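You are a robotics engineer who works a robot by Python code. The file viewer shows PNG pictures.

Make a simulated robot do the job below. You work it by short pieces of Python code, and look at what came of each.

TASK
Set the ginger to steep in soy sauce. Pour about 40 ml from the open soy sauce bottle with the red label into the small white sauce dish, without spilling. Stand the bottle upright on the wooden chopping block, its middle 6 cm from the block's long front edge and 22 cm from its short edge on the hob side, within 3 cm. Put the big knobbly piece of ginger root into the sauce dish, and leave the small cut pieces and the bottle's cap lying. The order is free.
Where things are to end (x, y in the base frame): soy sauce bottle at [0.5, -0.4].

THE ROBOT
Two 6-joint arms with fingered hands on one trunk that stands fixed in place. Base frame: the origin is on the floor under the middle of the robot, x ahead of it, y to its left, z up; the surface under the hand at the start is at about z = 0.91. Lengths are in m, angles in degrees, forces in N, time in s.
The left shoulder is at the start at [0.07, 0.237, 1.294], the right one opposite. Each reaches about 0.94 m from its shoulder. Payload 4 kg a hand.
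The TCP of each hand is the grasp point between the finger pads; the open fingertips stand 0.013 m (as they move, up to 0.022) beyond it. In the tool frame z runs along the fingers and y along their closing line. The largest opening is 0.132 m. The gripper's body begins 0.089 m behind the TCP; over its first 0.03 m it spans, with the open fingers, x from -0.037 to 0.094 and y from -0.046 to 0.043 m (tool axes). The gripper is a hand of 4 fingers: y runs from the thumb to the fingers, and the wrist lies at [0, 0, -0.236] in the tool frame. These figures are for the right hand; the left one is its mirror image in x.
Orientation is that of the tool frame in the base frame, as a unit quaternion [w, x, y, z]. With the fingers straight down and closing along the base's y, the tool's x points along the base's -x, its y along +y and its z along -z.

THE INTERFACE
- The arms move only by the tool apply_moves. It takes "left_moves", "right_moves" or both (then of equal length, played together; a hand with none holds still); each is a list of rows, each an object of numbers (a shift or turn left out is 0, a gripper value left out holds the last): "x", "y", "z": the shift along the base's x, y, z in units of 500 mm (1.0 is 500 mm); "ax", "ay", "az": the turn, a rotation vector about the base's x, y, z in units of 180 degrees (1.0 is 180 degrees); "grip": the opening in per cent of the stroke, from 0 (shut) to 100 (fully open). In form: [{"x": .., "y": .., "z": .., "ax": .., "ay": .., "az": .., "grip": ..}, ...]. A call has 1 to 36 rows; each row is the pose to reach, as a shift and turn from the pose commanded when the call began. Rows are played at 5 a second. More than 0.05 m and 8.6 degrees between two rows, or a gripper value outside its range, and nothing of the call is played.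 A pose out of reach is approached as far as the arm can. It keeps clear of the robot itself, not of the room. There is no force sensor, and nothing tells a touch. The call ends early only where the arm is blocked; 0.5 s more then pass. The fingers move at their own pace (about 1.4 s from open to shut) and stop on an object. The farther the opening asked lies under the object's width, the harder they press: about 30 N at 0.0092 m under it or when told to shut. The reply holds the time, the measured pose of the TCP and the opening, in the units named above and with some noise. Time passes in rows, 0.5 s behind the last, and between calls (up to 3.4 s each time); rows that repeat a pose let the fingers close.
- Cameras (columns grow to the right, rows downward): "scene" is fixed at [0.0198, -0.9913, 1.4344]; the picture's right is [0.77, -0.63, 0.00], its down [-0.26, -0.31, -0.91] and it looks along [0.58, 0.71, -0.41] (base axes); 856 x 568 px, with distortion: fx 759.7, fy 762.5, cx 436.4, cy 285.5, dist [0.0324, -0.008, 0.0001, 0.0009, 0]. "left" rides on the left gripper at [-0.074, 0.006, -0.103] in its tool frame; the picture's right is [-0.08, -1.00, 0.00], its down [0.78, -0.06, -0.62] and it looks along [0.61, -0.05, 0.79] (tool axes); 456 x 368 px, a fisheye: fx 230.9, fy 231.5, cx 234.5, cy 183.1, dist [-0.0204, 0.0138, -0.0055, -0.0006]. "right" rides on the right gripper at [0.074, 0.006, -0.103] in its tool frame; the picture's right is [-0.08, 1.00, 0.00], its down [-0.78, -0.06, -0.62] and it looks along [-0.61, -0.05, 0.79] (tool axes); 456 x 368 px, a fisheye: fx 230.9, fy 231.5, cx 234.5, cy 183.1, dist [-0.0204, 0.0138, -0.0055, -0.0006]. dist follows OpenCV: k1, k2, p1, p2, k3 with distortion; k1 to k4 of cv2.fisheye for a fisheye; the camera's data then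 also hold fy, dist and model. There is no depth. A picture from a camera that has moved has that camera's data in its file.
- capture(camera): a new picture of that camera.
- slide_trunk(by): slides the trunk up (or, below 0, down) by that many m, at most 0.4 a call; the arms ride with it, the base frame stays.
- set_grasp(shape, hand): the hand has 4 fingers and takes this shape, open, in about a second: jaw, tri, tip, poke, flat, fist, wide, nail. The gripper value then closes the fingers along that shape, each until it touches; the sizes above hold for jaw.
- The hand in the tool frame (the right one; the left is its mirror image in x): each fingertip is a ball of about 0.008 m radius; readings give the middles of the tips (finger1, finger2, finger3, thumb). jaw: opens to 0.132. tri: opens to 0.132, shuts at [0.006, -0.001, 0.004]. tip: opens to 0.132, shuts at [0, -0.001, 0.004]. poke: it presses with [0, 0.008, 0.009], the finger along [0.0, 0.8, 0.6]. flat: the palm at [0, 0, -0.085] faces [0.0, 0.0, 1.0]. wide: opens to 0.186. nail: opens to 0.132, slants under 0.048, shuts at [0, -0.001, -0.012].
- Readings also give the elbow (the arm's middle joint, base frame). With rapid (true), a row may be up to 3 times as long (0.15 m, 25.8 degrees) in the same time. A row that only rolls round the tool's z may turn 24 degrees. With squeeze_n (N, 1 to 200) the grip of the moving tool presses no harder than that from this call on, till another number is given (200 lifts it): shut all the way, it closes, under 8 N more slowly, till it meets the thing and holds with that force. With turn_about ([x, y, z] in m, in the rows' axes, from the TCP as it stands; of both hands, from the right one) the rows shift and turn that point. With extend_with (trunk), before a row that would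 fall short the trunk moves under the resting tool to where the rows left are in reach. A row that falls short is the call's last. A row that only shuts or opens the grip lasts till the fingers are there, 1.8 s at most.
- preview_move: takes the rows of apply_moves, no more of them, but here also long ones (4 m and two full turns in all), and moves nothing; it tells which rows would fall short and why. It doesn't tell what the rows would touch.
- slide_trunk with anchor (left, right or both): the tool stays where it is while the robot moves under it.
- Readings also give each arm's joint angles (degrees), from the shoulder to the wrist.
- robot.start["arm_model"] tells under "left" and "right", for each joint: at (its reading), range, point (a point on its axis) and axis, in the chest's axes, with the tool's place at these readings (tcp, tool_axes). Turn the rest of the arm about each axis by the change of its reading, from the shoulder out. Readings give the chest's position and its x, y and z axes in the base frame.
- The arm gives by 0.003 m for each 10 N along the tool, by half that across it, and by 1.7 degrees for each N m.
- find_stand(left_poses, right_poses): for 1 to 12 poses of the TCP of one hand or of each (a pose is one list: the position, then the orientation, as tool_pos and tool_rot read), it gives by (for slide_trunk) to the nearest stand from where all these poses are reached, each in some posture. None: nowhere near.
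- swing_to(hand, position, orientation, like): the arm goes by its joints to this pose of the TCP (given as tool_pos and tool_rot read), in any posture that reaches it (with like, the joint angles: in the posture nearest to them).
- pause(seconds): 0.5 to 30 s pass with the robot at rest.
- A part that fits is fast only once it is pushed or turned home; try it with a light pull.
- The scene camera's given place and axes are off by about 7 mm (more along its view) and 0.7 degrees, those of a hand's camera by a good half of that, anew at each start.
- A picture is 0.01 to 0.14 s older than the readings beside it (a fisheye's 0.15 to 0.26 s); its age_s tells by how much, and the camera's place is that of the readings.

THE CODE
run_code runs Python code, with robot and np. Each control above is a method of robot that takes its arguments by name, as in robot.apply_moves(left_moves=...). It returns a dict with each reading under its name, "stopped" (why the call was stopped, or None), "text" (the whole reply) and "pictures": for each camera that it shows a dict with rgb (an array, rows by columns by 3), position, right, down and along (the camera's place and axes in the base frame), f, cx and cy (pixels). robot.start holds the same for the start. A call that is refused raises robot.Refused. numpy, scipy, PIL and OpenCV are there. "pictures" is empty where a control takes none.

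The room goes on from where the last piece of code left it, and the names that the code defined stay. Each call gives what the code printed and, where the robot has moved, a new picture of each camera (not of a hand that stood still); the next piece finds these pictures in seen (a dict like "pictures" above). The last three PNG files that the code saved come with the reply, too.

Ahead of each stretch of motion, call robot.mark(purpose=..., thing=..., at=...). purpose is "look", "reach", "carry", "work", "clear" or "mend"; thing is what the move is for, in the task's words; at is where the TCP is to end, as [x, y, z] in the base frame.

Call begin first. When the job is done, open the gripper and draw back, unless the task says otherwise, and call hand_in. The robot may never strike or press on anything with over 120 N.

Request:
begin()

```text
The code runs in /workdir/runs/start0.
time: 0.0
left_tool_pos: [0.4354, 0.3712, 1.1454]
left_tool_rot: [0.0, 0.0, 1.0, -0.001]
left_grip_width: 0.1318
left_shape: jaw
left_fingertips: [[-0.0234, 0.0744, 0.0052], [-0.0006, 0.0737, 0.0048], [0.0232, 0.0742, 0.0047], [-0.0004, -0.0759, 0.0038]]
left_joint angles: [-11.6, 140.2, 0.0, 121.2, -49.3, 55.8, -66.4]
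left_elbow: [0.1521, 0.4665, 1.558]
right_tool_pos: [0.3841, -0.5534, 1.2595]
right_tool_rot: [-0.001, 0.0, 1.0, 0.001]
right_grip_width: 0.132
right_shape: jaw
right_fingertips: [[0.0231, 0.0742, 0.0049], [-0.0002, 0.0734, 0.0047], [-0.0231, 0.0742, 0.0046], [0.0, -0.0752, 0.0043]]
right_joint angles: [26.6, 97.1, 0.0, 101.7, -77.4, 114.6, 102.8]
right_elbow: [0.0776, -0.5909, 1.3478]
trunk travel left (down, up): [-0.776, 0.164]
chest position: [0.0018, -0.0012, 1.2931]
chest axes: [[1.0, 0.0003, -0.0003], [-0.0003, 1.0, 0.0], [0.0003, 0.0, 1.0]]
at 0 s; pictures: scene, right, left
```

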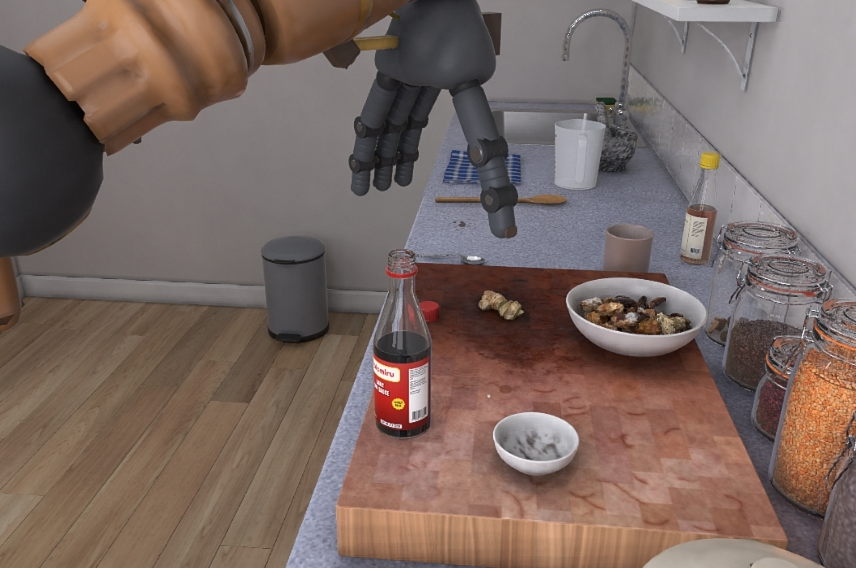

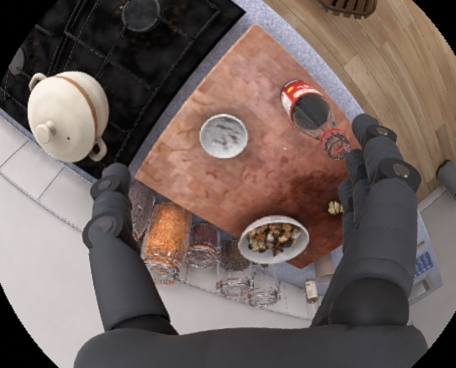

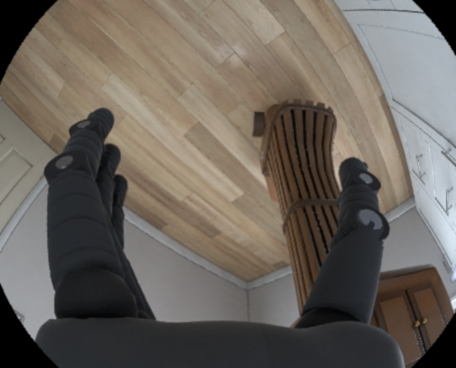

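```python
import cv2, json
from PIL import Image
print(robot.start.keys())
P=robot.start['pictures']
for k,v in P.items():
    print(k,{a:b for a,b in v.items() if a!='rgb'})
print(robot.start['arm_model'])
def up(pic,name,box=None,s=3):
    im=Image.fromarray(pic['rgb'])
    if box: im=im.crop(box)
    im=im.resize((int(im.width*s),int(im.height*s)),Image.LANCZOS); im.save(name)
up(P['scene'],'a.png',(320,230,720,568),3.5)
up(P['right'],'b.png',(110,10,400,300),4.5)
```

```text
dict_keys(['stopped', 'text', 'time', 'left_tool_pos', 'left_tool_rot', 'left_grip_width', 'left_shape', 'left_fingertips', 'left_joint angles', 'left_elbow', 'right_tool_pos', 'right_tool_rot', 'right_grip_width', 'right_shape', 'right_fingertips', 'right_joint angles', 'right_elbow', 'trunk travel left (down, up)', 'chest position', 'chest axes', 'pictures', 'arm_model'])
scene {'position': array([ 0.0198, -0.9913,  1.4344]), 'right': array([ 0.7738, -0.6335,  0.    ]), 'down': array([-0.2571, -0.3141, -0.9139]), 'along': array([ 0.5789,  0.7072, -0.4059]), 'f': 759.7, 'cx': 436.4, 'cy': 285.5, 'fy': 762.5, 'dist': array([ 0.0324, -0.008 ,  0.0001,  0.0009,  0.    ]), 'model': 'radial', 'age_s': 0.134}
right {'position': array([ 0.3107, -0.5483,  1.362 ]), 'right': array([ 0.0762,  0.9971, -0.0015]), 'down': array([ 0.7855, -0.0592,  0.616 ]), 'along': array([ 0.6142, -0.0482, -0.7878]), 'f': 230.9, 'cx': 234.5, 'cy': 183.1, 'fy': 231.5, 'dist': array([-0.0204,  0.0138, -0.0055, -0.0006]), 'model': 'fisheye', 'age_s': 0.224}
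left {'position': array([0.5087, 0.3749, 1.2495]), 'right': array([ 7.600e-02, -9.971e-01, -5.000e-04]), 'down': array([-0.7853, -0.0603,  0.6162]), 'along': array([-0.6145, -0.0464, -0.7875]), 'f': 230.9, 'cx': 234.5, 'cy': 183.1, 'fy': 231.5, 'dist': array([-0.0204,  0.0138, -0.0055, -0.0006]), 'model': 'fisheye', 'age_s': 0.203}
{'left': {'at': [-11.57, 140.21, 0.0, 121.22, -49.29, 55.82, -66.36], 'range': [[-66.0, 170.0], [-23.0, 147.0], [0.0, 0.0], [2.0, 144.0], [-164.0, 164.0], [-115.0, 115.0], [-172.0, 172.0]], 'point': [[0.0697, 0.1638, 0.0003], [0.0697, 0.2367, 0.0003], [0.0862, 0.3055, 0.0812], [0.1555, 0.4661, 0.2638], [0.2583, 0.447, 0.2193], [0.4344, 0.3699, 0.0889], [0.4345, 0.3699, 0.0339]], 'axis': [[0.0, -1.0, 0.0], [0.9797, 0.0, -0.2003], [0.0, 0.0, 0.0], [-0.1282, 0.7684, -0.627], [-0.7581, 0.3317, 0.5615], [0.4011, 0.916, 0.0004], [-0.0005, -0.0002, 1.0]], 'slides': [False, False, False, False, False, False, False], 'tcp': [0.4346, 0.37, -0.1475], 'tool_axes': [[-1.0, 0.0001, -0.0005], [0.0001, 1.0, 0.0002], [0.0005, 0.0002, -1.0]]}, 'right': {'at': [26.58, 97.08, 0.0, 101.7, -77.41, 114.56, 102.79], 'range': [[-66.0, 170.0], [-23.0, 147.0], [0.0, 0.0], [2.0, 144.0], [-164.0, 164.0], [-115.0, 115.0], [-172.0, 172.0]], 'point': [[0.0697, -0.1637, 0.0003], [0.0697, -0.2367, 0.0003], [0.0637, -0.3434, 0.0121], [0.0779, -0.5924, 0.0538], [0.1788, -0.6007, 0.1055], [0.3848, -0.554, 0.2021], [0.3848, -0.554, 0.1471]], 'axis': [[0.0, -1.0, 0.0], [-0.8942, 0.0, -0.4477], [0.0, 0.0, 0.0], [-0.4443, 0.1233, 0.8874], [0.8868, 0.2013, 0.416], [-0.2211, 0.9753, -0.0006], [0.0006, -0.0005, -1.0]], 'slides': [False, False, False, False, False, False, False], 'tcp': [0.3849, -0.5541, -0.0342], 'tool_axes': [[-1.0, 0.0002, -0.0006], [0.0002, 1.0, -0.0005], [0.0006, -0.0005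, -1.0]]}}
at 0 s; pictures: a.png, b.png
```

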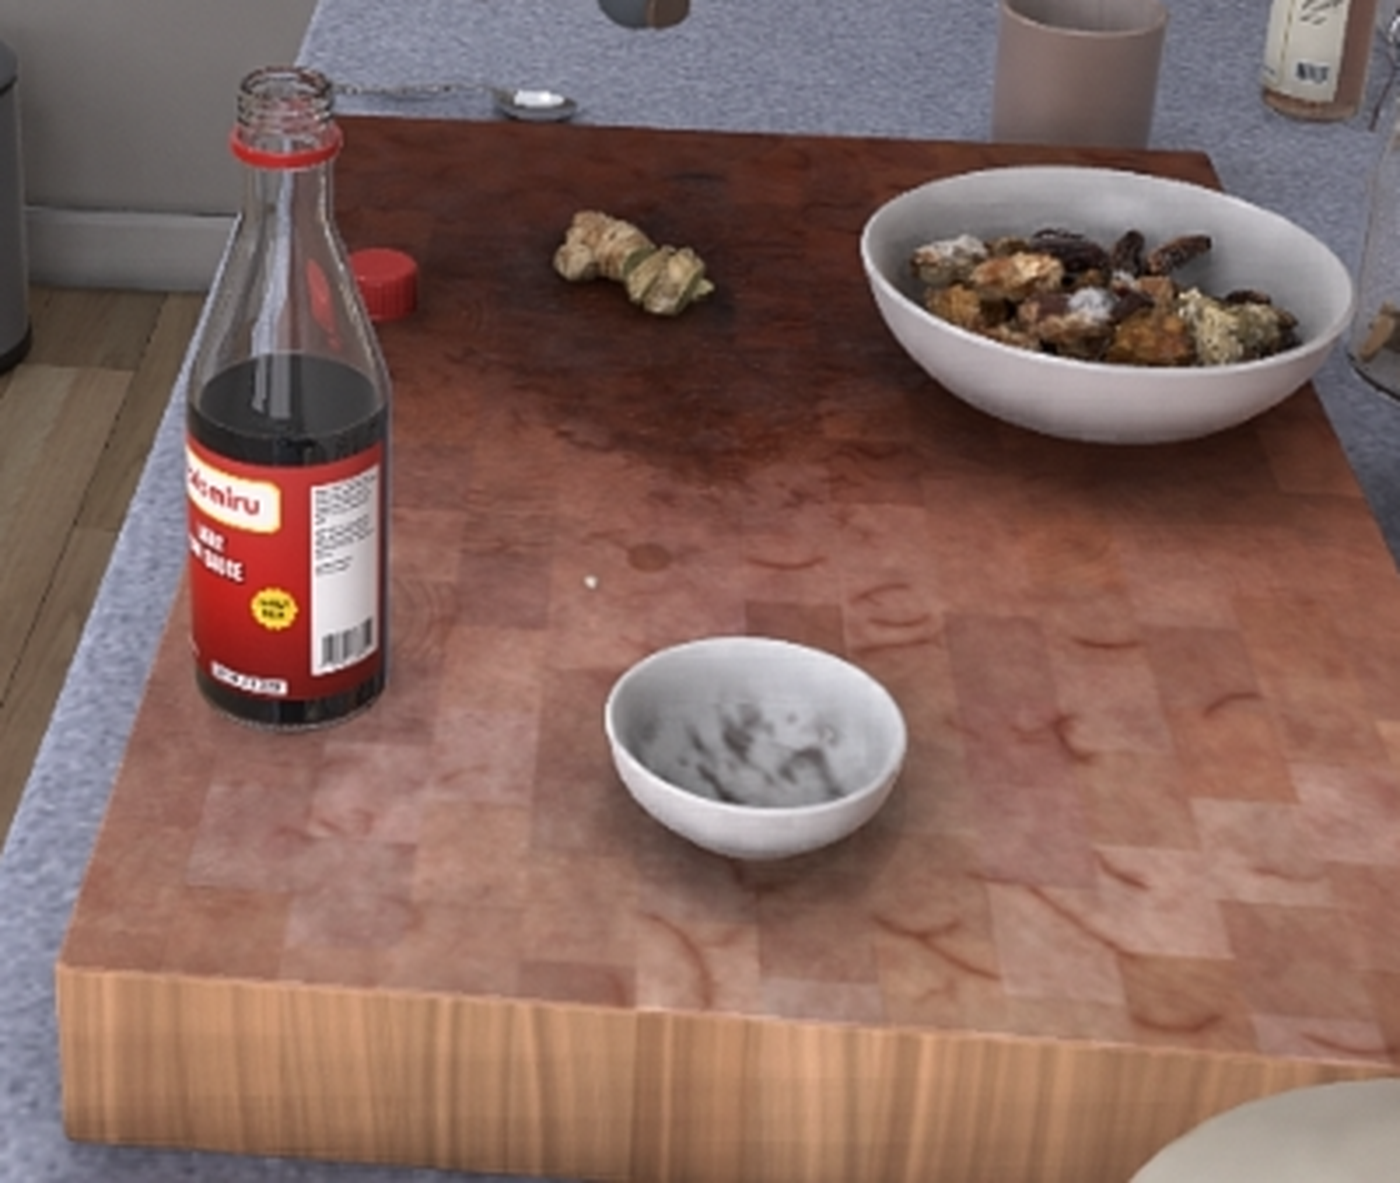

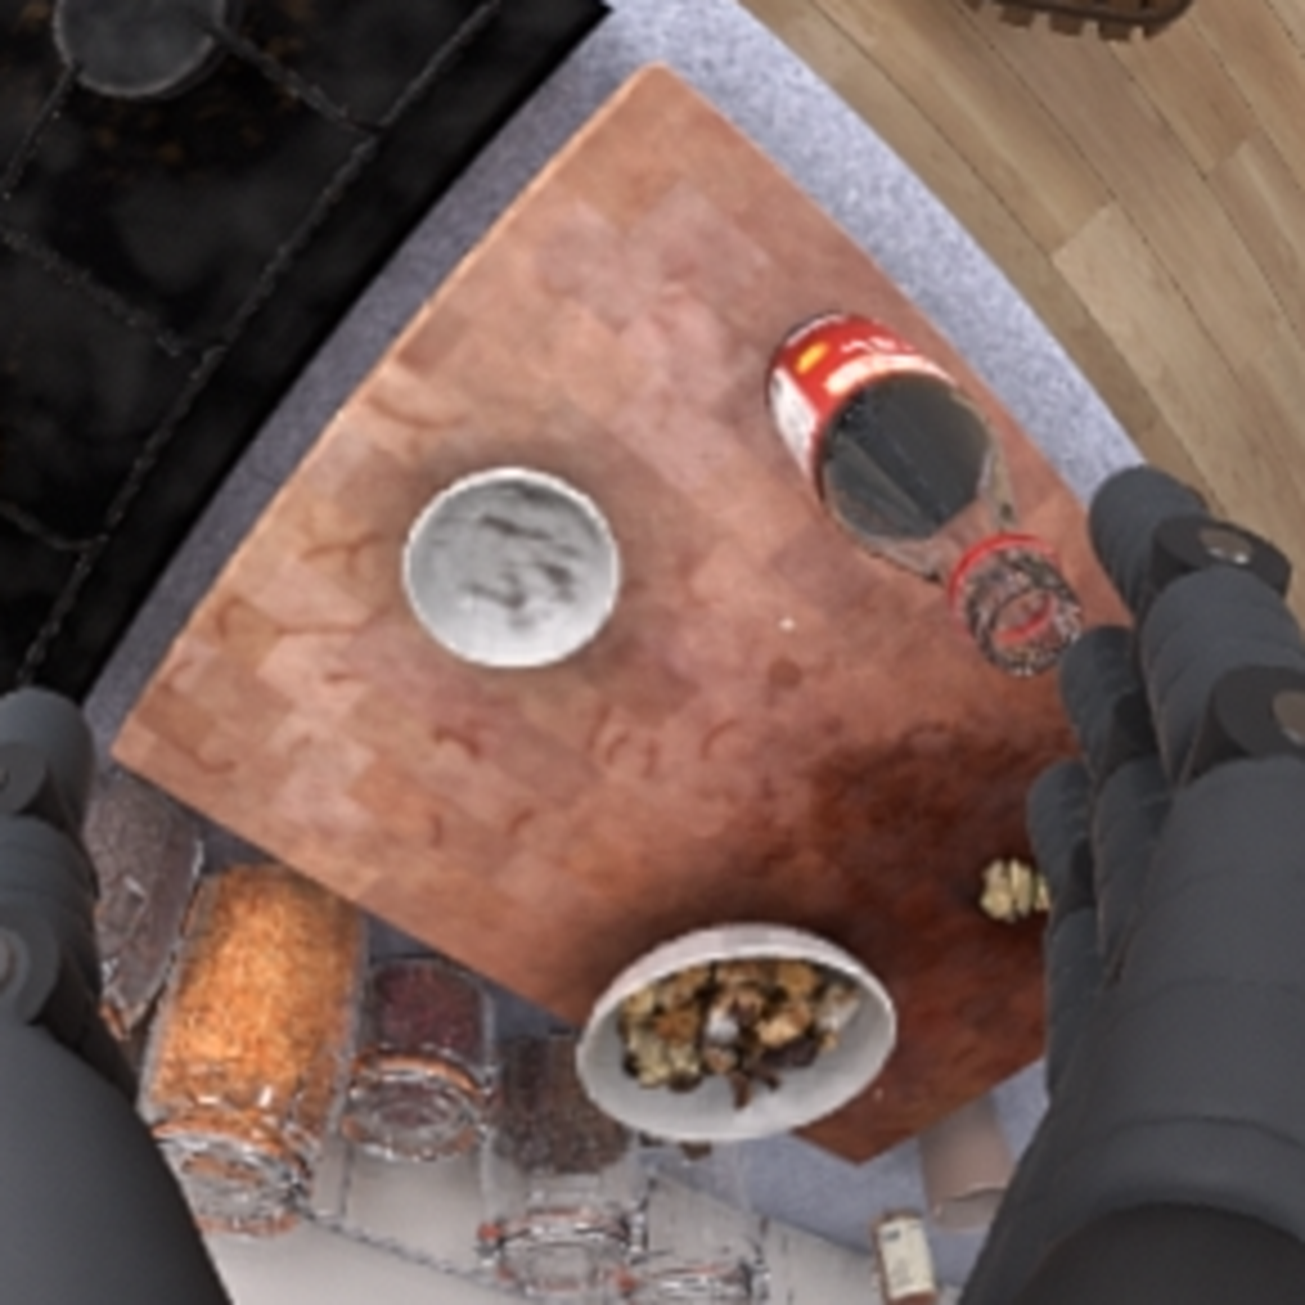

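```python
from scipy.spatial.transform import Rotation as Rot
from scipy.optimize import least_squares
np.set_printoptions(precision=4,suppress=True)
def K(p): return np.array([[p['f'],0,p['cx']],[0,p['fy'],p['cy']],[0,0,1.]])
def Rm(p): return np.array([p['right'],p['down'],p['along']])
def ray(p,uv):
    uv=np.array(uv,float).reshape(1,1,2)
    if p['model']=='fisheye': n=cv2.fisheye.undistortPoints(uv,K(p),np.array(p['dist']))
    else: n=cv2.undistortPoints(uv,K(p),np.array(p['dist']))
    d=Rm(p).T@np.array([n[0,0,0],n[0,0,1],1.]); return d/np.linalg.norm(d)
def proj(p,X):
    X=np.atleast_2d(np.array(X,float)); c=(X-p['position'])@Rm(p).T
    if p['model']=='fisheye':
        r=np.hypot(c[:,0],c[:,1]); th=np.arctan2(r,c[:,2]); k=p['dist']
        td=th*(1+k[0]*th**2+k[1]*th**4+k[2]*th**6+k[3]*th**8)
        return np.c_[p['f']*td*c[:,0]/r+p['cx'],p['fy']*td*c[:,1]/r+p['cy']]
    u,_=cv2.projectPoints(c,np.zeros(3),np.zeros(3),K(p),np.array(p['dist'])); return u[:,0]
def onz(p,uv,z):
    d=ray(p,uv); return p['position']+d*(z-p['position'][2])/d[2]
def tri(*a):
    A=np.zeros((3,3));b=np.zeros(3);L=[]
    for p,uv in a:
        d=ray(p,uv);M=np.eye(3)-np.outer(d,d);A+=M;b+=M@p['position'];L.append((M,p['position']))
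    X=np.linalg.solve(A,b); return X,[round(np.linalg.norm(M@(X-o)),4) for M,o in L]
S0=P['scene'];R0=P['right']
sa=lambda x,y:(320+x/3.5-.5,230+y/3.5-.5)
rb=lambda x,y:(110+x/4.5-.5,10+y/4.5-.5)
pts={'c_front_hob':(sa(58,965),rb(655,60)),'c_back_hob':((788,541),rb(110,752)),'c_back_far':(sa(1208,153),rb(860,1163)),
'crumb':(sa(590,581),rb(787,624)),'spot':(sa(648,556),rb(783,673)),'mouth':(sa(286,87),rb(1025,615)),'dish':(sa(756,724),rb(512,567)),'bowl':(sa(1107,268),rb(737,1035))}
for k,(a,b) in pts.items(): print(k,tri((S0,a),(R0,b)))
up(S0,'a.png',(360,235,460,445),6)
up(S0,'b.png',(460,275,540,335),14)
up(S0,'c.png',(480,400,590,490),11)
```

```text
c_front_hob (array([ 0.2972, -0.5146,  0.9779]), [np.float64(0.0027), np.float64(0.0027)])
c_back_hob (array([ 0.5711, -0.7898,  0.9779]), [np.float64(0.0037), np.float64(0.0037)])
c_back_far (array([ 0.9723, -0.3818,  0.9801]), [np.float64(0.0029), np.float64(0.0029)])
crumb (array([ 0.5271, -0.4682,  0.9799]), [np.float64(0.0039), np.float64(0.0039)])
spot (array([ 0.5515, -0.4691,  0.9802]), [np.float64(0.0038), np.float64(0.0038)])
mouth (array([ 0.4201, -0.4519,  1.1691]), [np.float64(0.0016), np.float64(0.0016)])
dish (array([ 0.4819, -0.5803,  1.0061]), [np.float64(0.0022), np.float64(0.0022)])
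bowl (array([ 0.7457, -0.4909,  1.0296]), [np.float64(0.0012), np.float64(0.0012)])
at 0 s; pictures: a.png, b.png, c.png
```

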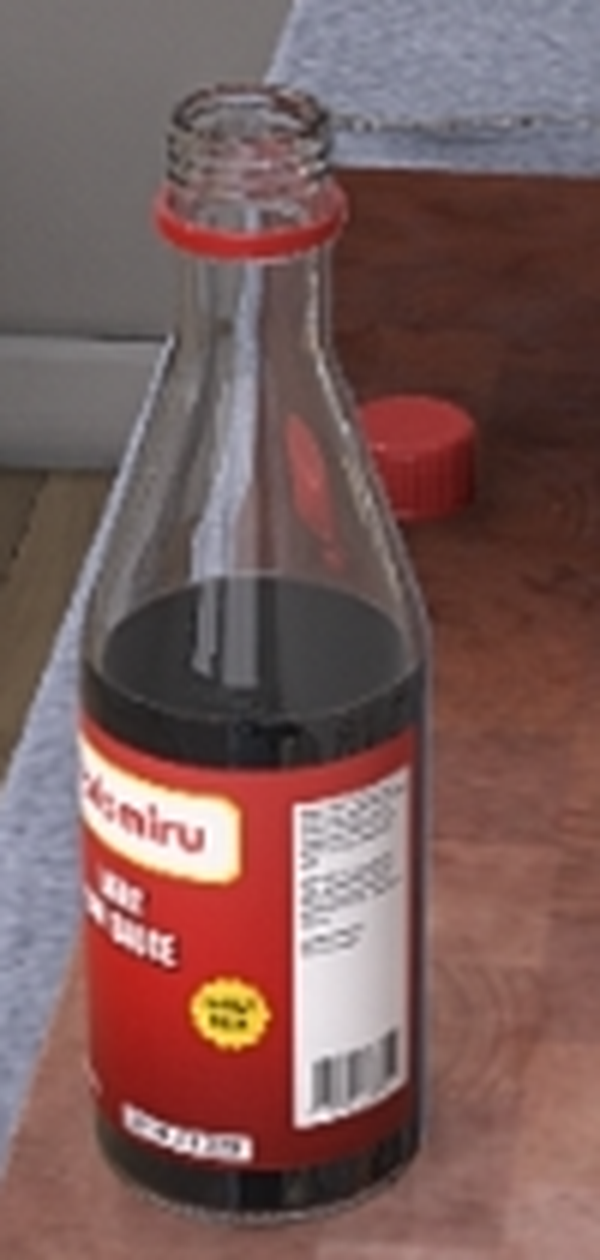

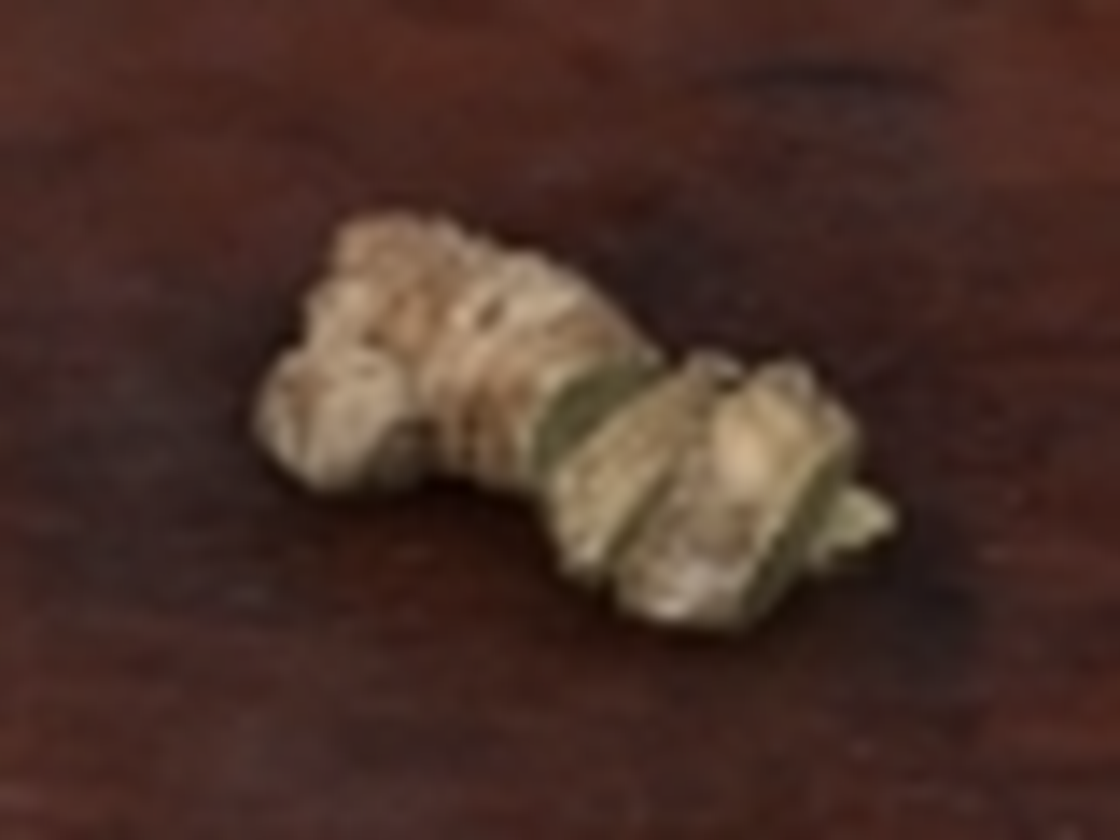

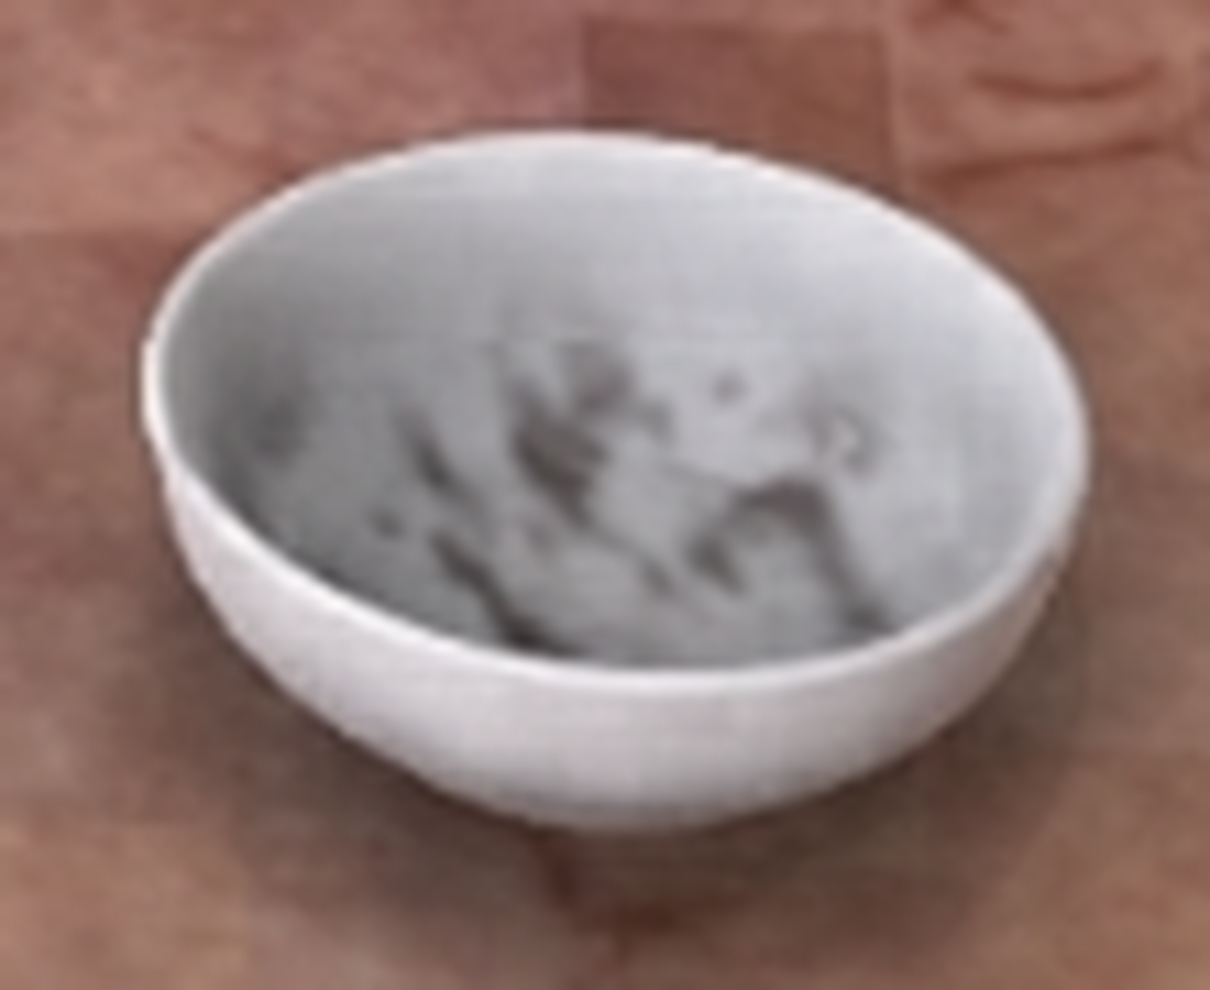

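```python
from PIL import ImageDraw
def q2R(q): return Rot.from_quat([q[1],q[2],q[3],q[0]]).as_matrix()
def R2q(R):
    q=Rot.from_matrix(R).as_quat(); return [float(q[3]),float(q[0]),float(q[1]),float(q[2])]
def tips(r): return np.array(r['right_tool_pos'])+np.array(r['right_fingertips'])@q2R(r['right_tool_rot']).T
def circ3(c,n,r,N=48):
    n=np.array(n,float);n/=np.linalg.norm(n);a=np.cross(n,[1,0.1,0.03]);a/=np.linalg.norm(a);b=np.cross(n,a)
    t=np.linspace(0,2*np.pi,N+1);return np.array(c)+r*(np.outer(np.cos(t),a)+np.outer(np.sin(t),b))
def ov(p,name,box,s,curves=(),dots=(),gamma=1.0,rgb=None):
    a=p['rgb'] if rgb is None else rgb
    a=(255*(a/255.)**gamma).astype(np.uint8)
    im=Image.fromarray(a).crop(box);im=im.resize((int(im.width*s),int(im.height*s)),Image.BICUBIC);d=ImageDraw.Draw(im)
    f=lambda U:[((u+.5-box[0])*s,(v+.5-box[1])*s) for u,v in U]
    for c in curves: d.line(f(proj(p,c)),fill=(0,255,0),width=1)
    for X in dots:
        (u,v),=f(proj(p,X)); d.ellipse((u-2,v-2,u+2,v+2),fill=(0,255,255))
    im.save(name)
# several captures averaged for less grain
def avg(cam,n=6):
    ps=[robot.capture(camera=cam)['pictures'][cam] for _ in range(n)]
    p=dict(ps[-1]);p['rgb']=np.mean([q['rgb'] for q in ps],0).round().astype(np.uint8)
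    for k in ('position','right','down','along'): p[k]=np.mean([q[k] for q in ps],0)
    return p
S0a=avg('scene');R0a=avg('right')
T=tips(robot.start)
ov(S0a,'a.png',(330,120,540,260),6,[circ3(t,t-S0['position'],0.008) for t in T],T,0.6)
ov(R0a,'b.png',(70,90,420,260),4,[circ3(t,t-R0['position'],0.008) for t in T],T,0.6)
print(R0a['position'],R0a['along'])
```

```text
[ 0.3107 -0.5483  1.362 ] [ 0.6142 -0.0482 -0.7878]
at 0 s; pictures: a.png, b.png
```

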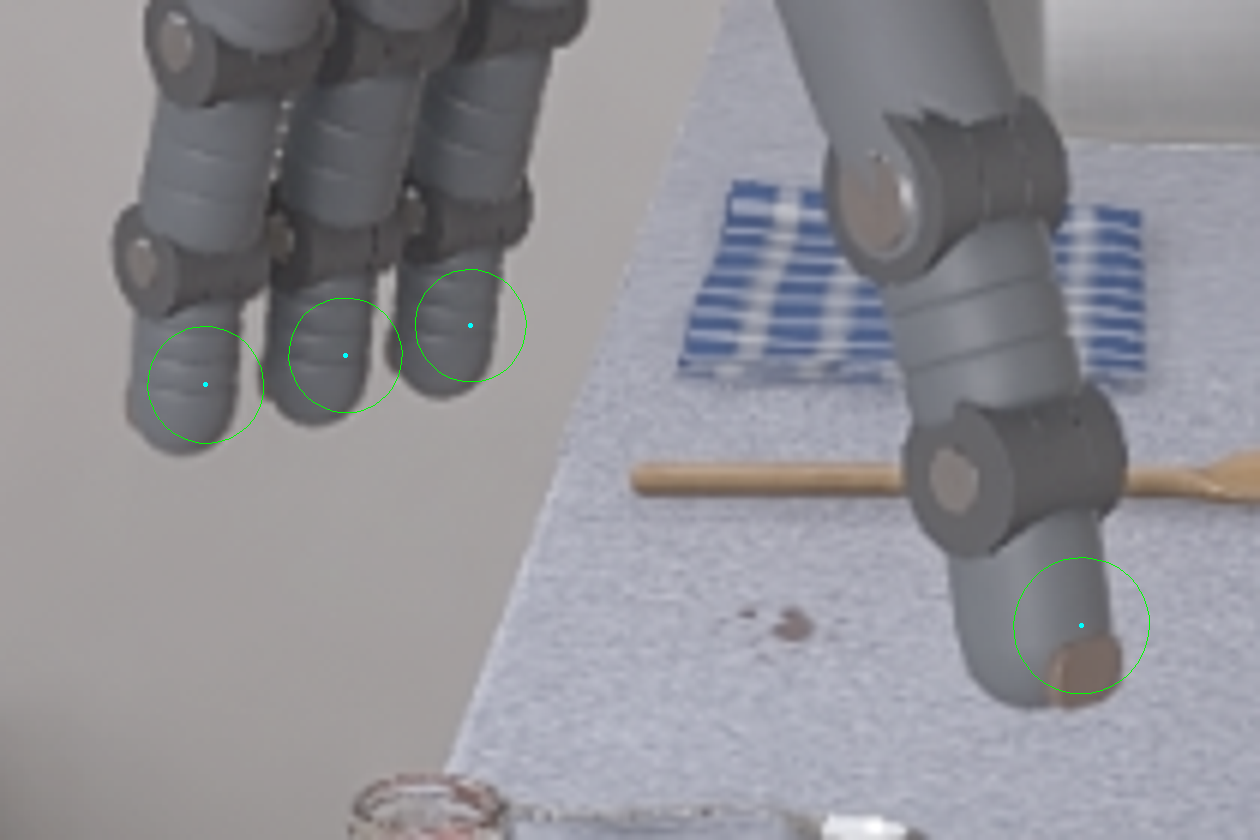

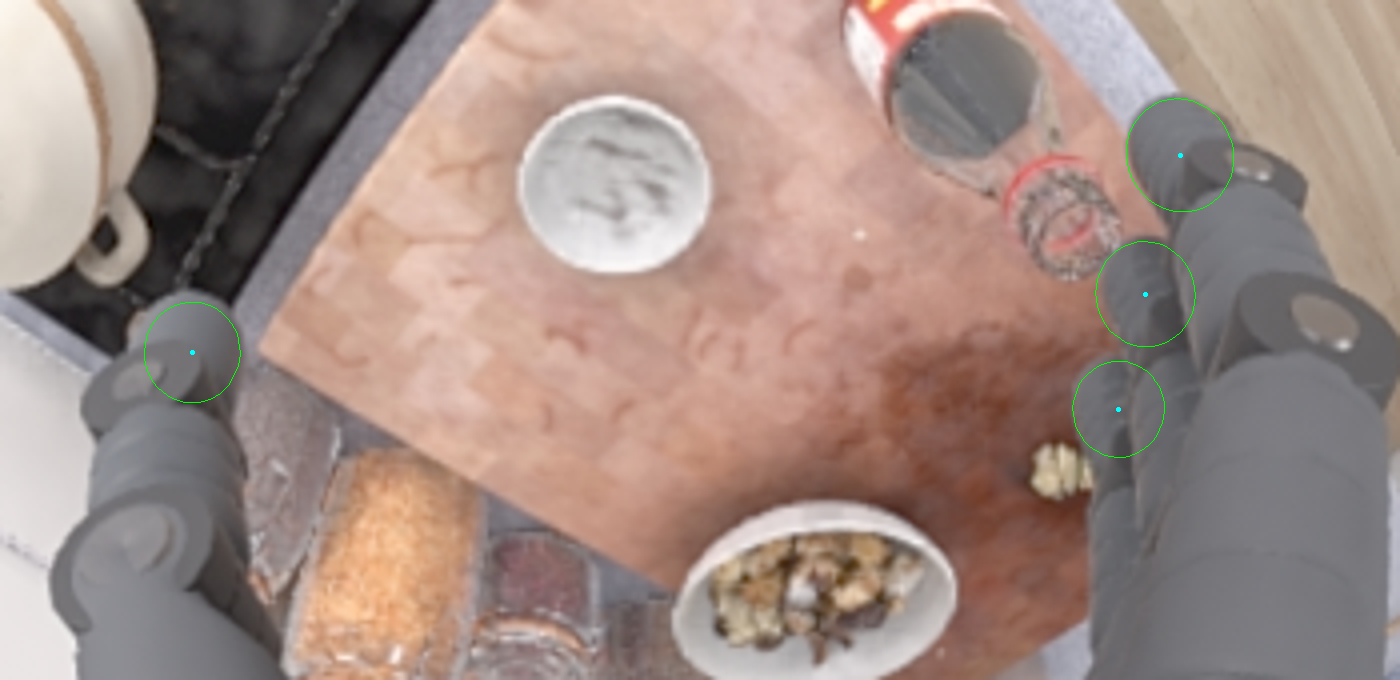

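```python
ZB=0.979
U=np.array([1,1,0])/2**.5; V=np.array([1,-1,0])/2**.5; C0=np.array([0.297,-0.515,0])
def ortho(p,z,u=(-0.03,0.62),v=(-0.04,0.43),res=0.001):
    uu,vv=np.meshgrid(np.arange(u[0],u[1],res),np.arange(v[0],v[1],res))
    X=C0+uu[...,None]*U+vv[...,None]*V+[0,0,z]
    m=proj(p,X.reshape(-1,3)).reshape(*uu.shape,2).astype(np.float32)
    return cv2.remap(p['rgb'],m[...,0],m[...,1],cv2.INTER_CUBIC),X
o1,X=ortho(S0a,ZB);o2,_=ortho(R0a,ZB)
Image.fromarray(np.vstack([o1,o2])).resize((975,1410)).save('a.png')
```

```text
at 0 s; pictures: a.png
```

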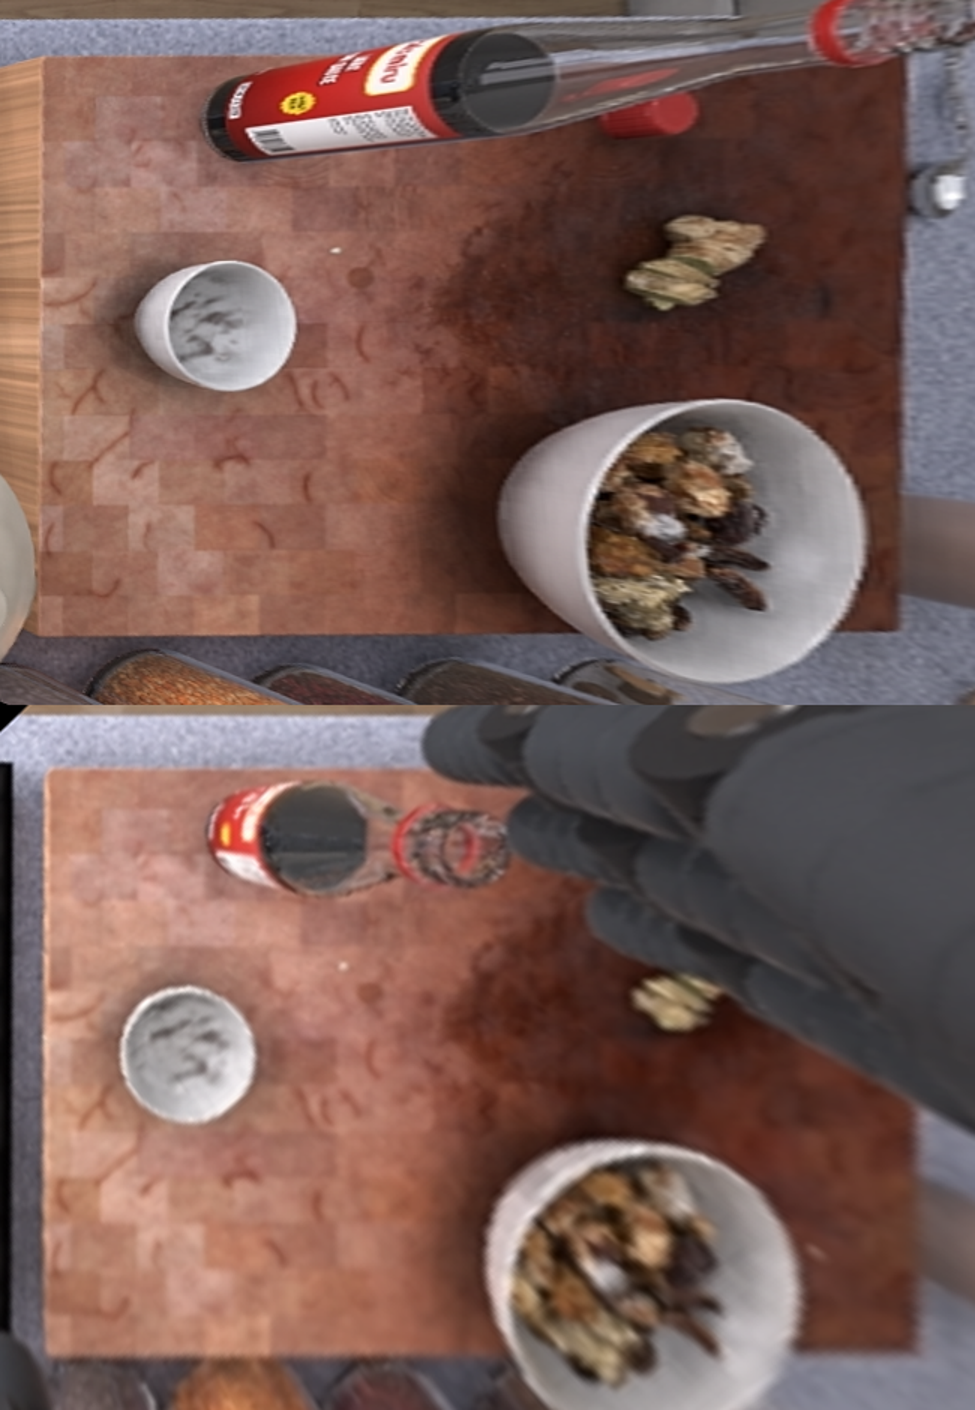

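```python
def hp(o):
    g=np.log(o.astype(np.float32).mean(2)+10); return cv2.GaussianBlur(g,(0,0),1.3)-cv2.GaussianBlur(g,(0,0),8)
def match(pa,pb,z,cands,w=18,s=14,thr=0.7):
    oa,X=ortho(pa,z);ob,_=ortho(pb,z);ga,gb=hp(oa),hp(ob);out=[]
    for (i,j) in cands: # col,row
        if j-w-s<0 or i-w-s<0 or j+w+s+1>ga.shape[0] or i+w+s+1>ga.shape[1]: continue
        t=ga[j-w:j+w+1,i-w:i+w+1];r=cv2.matchTemplate(gb[j-w-s:j+w+s+1,i-w-s:i+w+s+1],t,cv2.TM_CCOEFF_NORMED)
        y,x=np.unravel_index(r.argmax(),r.shape)
        if r.max()<thr or min(x,y)==0 or max(x,y)==2*s: continue
        dx=x-s+0.5*(r[y,x-1]-r[y,x+1])/(r[y,x-1]-2*r[y,x]+r[y,x+1]);dy=y-s+0.5*(r[y-1,x]-r[y+1,x])/(r[y-1,x]-2*r[y,x]+r[y+1,x])
        Xa=X[j,i];Xb=Xa+0.001*(dx*U+dy*V)
        out.append((proj(pa,Xa)[0],proj(pb,Xb)[0],(i,j,round(dx,1),round(dy,1),round(float(r.max()),2))))
    return out
c=[(i,j) for i in range(55,300,25) for j in range(290,405,25)]+[(i,j) for i in range(225,400,25) for j in range(150,270,25)]+[(i,j) for i in (55,80,105) for j in range(65,160,25)]+[(55,200),(55,230),(55,260)]
M0=match(S0a,R0a,ZB,c)
print(len(M0));print([tuple(float(x) for x in m[2]) for m in M0])
def adj(p,x):
    q=dict(p);R=Rm(p);dR=Rot.from_rotvec(x[3:6]).as_matrix()
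    q['position']=p['position']+R.T@x[:3];q['right'],q['down'],q['along']=dR@R;return q
f6=lambda x,y:(330+x/6-.5,120+y/6-.5)
f4=lambda x,y:(70+x/4-.5,90+y/4-.5)
tipS=[f6(182,397),f6(316,370),f6(441,343),f6(1040,638)]
tipR=[f4(1179,152),f4(1144,290),f4(1117,405),f4(188,343)]
def res(x):
    s=adj(S0a,x[:6]);r=adj(R0a,x[6:12]);z=x[12];o=[]
    for a,b,_ in M0: o+=list((onz(s,a,z)-onz(r,b,z))[:2]/0.001)
    o+=list((proj(s,T)-tipS).ravel()/1.0)+list((proj(r,T)-tipR).ravel()/1.5)
    o+=list(x[:3]/[0.004,0.004,0.007])+list(x[3:6]/0.008)+list(x[6:9]/0.003)+list(x[9:12]/0.005)
    return np.array(o)
so=least_squares(res,np.r_[np.zeros(12),ZB],loss='soft_l1',x_scale=0.01)
print(so.x,np.sqrt(np.diag(np.linalg.inv(so.jac.T@so.jac))));print(np.std(so.fun[:-28]),so.fun[-28:])
xs,xr=so.x[:6],so.x[6:12]
S=adj(S0a,xs);Rr=adj(R0a,xr)
for k,(a,b) in pts.items(): print(k,tri((S,a),(Rr,b)))
```

```text
96
[(55.0, 290.0, 4.9, 7.6, 0.96), (55.0, 315.0, 5.0, 8.0, 0.98), (55.0, 340.0, 5.1, 8.3, 0.98), (55.0, 365.0, 5.3, 9.1, 0.96), (55.0, 390.0, 5.6, 9.7, 0.96), (80.0, 290.0, 5.2, 8.0, 0.95), (80.0, 315.0, 5.5, 8.3, 0.97), (80.0, 340.0, 5.7, 8.7, 0.98), (80.0, 365.0, 5.9, 9.0, 0.98), (80.0, 390.0, 5.8, 9.8, 0.97), (105.0, 315.0, 5.8, 7.9, 0.98), (105.0, 340.0, 5.9, 8.8, 0.98), (105.0, 365.0, 6.0, 9.2, 0.98), (105.0, 390.0, 6.2, 9.8, 0.97), (130.0, 315.0, 6.0, 8.2, 0.98), (130.0, 340.0, 6.2, 8.7, 0.98), (130.0, 365.0, 6.3, 9.2, 0.97), (130.0, 390.0, 6.6, 10.0, 0.98), (155.0, 290.0, 6.4, 8.2, 0.93), (155.0, 315.0, 6.3, 8.2, 0.98), (155.0, 340.0, 6.5, 9.0, 0.96), (155.0, 365.0, 6.8, 9.5, 0.97), (155.0, 390.0, 7.0, 10.0, 0.98), (180.0, 290.0, 6.4, 8.0, 0.97), (180.0, 315.0, 6.6, 8.3, 0.98), (180.0, 340.0, 6.9, 9.1, 0.98), (180.0, 365.0, 7.0, 9.3, 0.97), (180.0, 390.0, 7.4, 10.0, 0.97), (205.0,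 290.0, 6.8, 8.2, 0.97), (205.0, 315.0, 7.1, 8.5, 0.97), (205.0, 340.0, 7.2, 8.9, 0.97), (205.0, 365.0, 7.4, 9.6, 0.95), (205.0, 390.0, 7.7, 10.1, 0.95), (230.0, 290.0, 7.1, 8.3, 0.97), (230.0, 315.0, 7.4, 8.5, 0.97), (230.0, 340.0, 7.5, 8.8, 0.97), (230.0, 365.0, 7.6, 9.8, 0.96), (230.0, 390.0, 8.2, 10.2, 0.93), (255.0, 290.0, 6.9, 8.4, 0.93), (255.0, 315.0, 7.2, 8.8, 0.96), (255.0, 340.0, 7.5, 9.1, 0.95), (255.0, 365.0, 8.1, 9.6, 0.87), (255.0, 390.0, 8.3, 10.4, 0.85), (280.0, 290.0, 7.0, 8.4, 0.88), (280.0, 315.0, 7.3, 9.3, 0.8), (280.0, 340.0, 8.1, 9.4, 0.76), (280.0, 390.0, 8.3, 10.4, 0.83), (225.0, 150.0, 5.0, 6.7, 0.96), (225.0, 175.0, 5.4, 6.9, 0.95), (225.0, 200.0, 6.3, 7.2, 0.97), (225.0, 225.0, 6.4, 7.3, 0.96), (225.0, 250.0, 6.8, 7.9, 0.97), (250.0, 150.0, 5.8, 6.9, 0.96), (250.0, 175.0, 6.4, 7.0, 0.98), (250.0, 200.0, 6.5, 7.2, 0.98), (250.0, 225.0, 6.6, 7.6, 0.96), (250.0, 250.0, 6.9, 7.8, 0.97), (275.0, 150.0, 5.7, 7.0, 0.96), (275.0, 175.0, 6.4, 7.2, 0.96), (275.0, 200.0, 6.5, 7.4, 0.96), (275.0, 225.0, 6.7, 7.4, 0.96), (275.0, 250.0, 7.0, 7.8, 0.97), (300.0, 150.0, 6.3, 7.0, 0.96), (300.0, 175.0, 6.6, 7.3, 0.96), (300.0, 200.0, 6.8, 7.5, 0.96), (300.0, 225.0, 7.0, 7.5, 0.96), (300.0, 250.0, 7.5, 8.2, 0.96), (325.0, 150.0, 6.4, 7.2, 0.95), (325.0, 175.0, 6.7, 7.3, 0.95), (325.0, 200.0, 6.9, 7.7, 0.94), (325.0, 225.0, 7.4, 7.7, 0.92), (325.0, 250.0, 7.6, 8.3, 0.95), (350.0, 150.0, 6.6, 7.4, 0.93), (350.0, 175.0, 7.0, 7.5, 0.94), (350.0, 200.0, 7.7, 7.9, 0.93), (350.0, 225.0, 7.9, 7.8, 0.89), (350.0, 250.0, 7.6, 8.4, 0.92), (375.0, 150.0, 6.8, 6.8, 0.71), (375.0, 175.0, 7.2, 7.8, 0.91), (375.0, 200.0, 8.1, 7.6, 0.84), (375.0, 225.0, 7.6, 7.7, 0.8), (375.0, 250.0, 7.5, 8.7, 0.86), (55.0, 65.0, 4.1, 5.3, 0.98), (55.0, 90.0, 4.2, 5.3, 0.98), (55.0, 115.0, 4.3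, 5.5, 0.96), (55.0, 140.0, 4.5, 5.7, 0.96), (80.0, 65.0, 4.3, 5.4, 0.98), (80.0, 90.0, 4.2, 5.7, 0.97), (80.0, 115.0, 4.5, 5.6, 0.97), (80.0, 140.0, 4.5, 5.8, 0.97), (105.0, 65.0, 4.3, 5.6, 0.95), (105.0, 90.0, 4.8, 5.6, 0.96), (105.0, 115.0, 4.9, 5.8, 0.98), (105.0, 140.0, 4.9, 6.1, 0.98), (55.0, 200.0, 3.7, 6.1, 0.83), (55.0, 260.0, 4.9, 7.2, 0.87)]
[ 0.0012 -0.0014 -0.0082  0.0006 -0.0058  0.0051 -0.0001  0.0009  0.0006
 -0.0026 -0.0037 -0.0009  0.9731] [0.0023 0.0013 0.0042 0.0018 0.0035 0.0019 0.0009 0.0007 0.0008 0.0029
 0.0038 0.003  0.0025]
0.19973490332912022 [-0.4836  0.1034  0.2313 -0.1757  0.0784 -0.4877 -0.0182  0.8155 -0.072
 -0.2973  0.0095 -0.0262  0.0608  0.1329 -0.0416  1.0657  0.3089 -0.3557
 -1.1668  0.0717 -0.7208  0.6323 -0.0326  0.2942  0.1838 -0.5236 -0.7459
 -0.1868]
c_front_hob (array([ 0.2996, -0.5147,  0.9745]), [np.float64(0.0002), np.float64(0.0002)])
c_back_hob (array([ 0.5797, -0.7943,  0.9717]), [np.float64(0.0005), np.float64(0.0005)])
c_back_far (array([ 0.999 , -0.3743,  0.9692]), [np.float64(0.0018), np.float64(0.0018)])
crumb (array([ 0.5338, -0.467 ,  0.9749]), [np.float64(0.0001), np.float64(0.0001)])
spot (array([ 0.559 , -0.4678,  0.9749]), [np.float64(0.0), np.float64(0.0)])
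mouth (array([ 0.4232, -0.452 ,  1.1689]), [np.float64(0.0009), np.float64(0.0009)])
dish (array([ 0.4876, -0.581 ,  1.0017]), [np.float64(0.0014), np.float64(0.0014)])
bowl (array([ 0.7598, -0.4889,  1.0233]), [np.float64(0.0055), np.float64(0.0055)])
at 0 s; pictures: none, as the robot has not moved
```

```python
ZB=0.9738
# dish rim by edge points
def edge_pts(p,c,r,rng=0.004,N=72,sign=-1):
    g=p['rgb'].astype(np.float32)[...,2];out=[]
    from scipy.ndimage import map_coordinates
    for t in np.linspace(0,2*np.pi,N,endpoint=False):
        rr=np.linspace(r-rng,r+rng,41);X=np.array(c)+np.outer(rr,[np.cos(t),np.sin(t),0]);uv=proj(p,X)
        v=map_coordinates(g,[uv[:,1],uv[:,0]],order=3)
        k=np.argmax(v) if sign==0 else np.argmax(sign*np.gradient(v))
        if 0<k<40: out.append(uv[k])
    return out
dc=np.array([0.4876,-0.581,1.002]);dr=0.041
for it in range(3):
    E=[(p,edge_pts(p,dc,dr,sign=0)) for p in (S,Rr)]
    f=lambda x:np.concatenate([[np.linalg.norm(onz(p,uv,x[2])[:2]-x[:2])-x[3] for uv in e] for p,e in E])/0.0005
    o=least_squares(f,np.r_[dc,dr],loss='soft_l1');dc,dr=o.x[:3],o.x[3]
print('dish rim crest',dc,dr,np.std(o.fun))
ov(S,'a.png',(480,400,590,490),10,[circ3(dc,[0,0,1],dr),circ3([dc[0],dc[1],ZB],[0,0,1],0.02),circ3([dc[0],dc[1],ZB+.01],[0,0,1],0.032)],[dc])
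bc=np.array([0.4232,-0.452])
prof=[(0.002,0.027),(0.006,0.029),(0.097,0.029),(0.11,0.029),(0.158,0.0125),(0.178,0.0145),(0.195,0.012)]
ov(S,'b.png',(360,240,450,445),7,[circ3([*bc,ZB+h],[0,0,1],r) for h,r in prof],[],0.8)
ov(Rr,'c.png',(190,65,370,175),8,[circ3([*bc,ZB+h],[0,0,1],r) for h,r in prof]+[circ3(dc,[0,0,1],dr)],[],0.8)
```

```text
dish rim crest [ 0.4876 -0.581   1.0028] 0.04002593542817751 1.214161058162668
at 0 s; pictures: a.png, b.png, c.png
```

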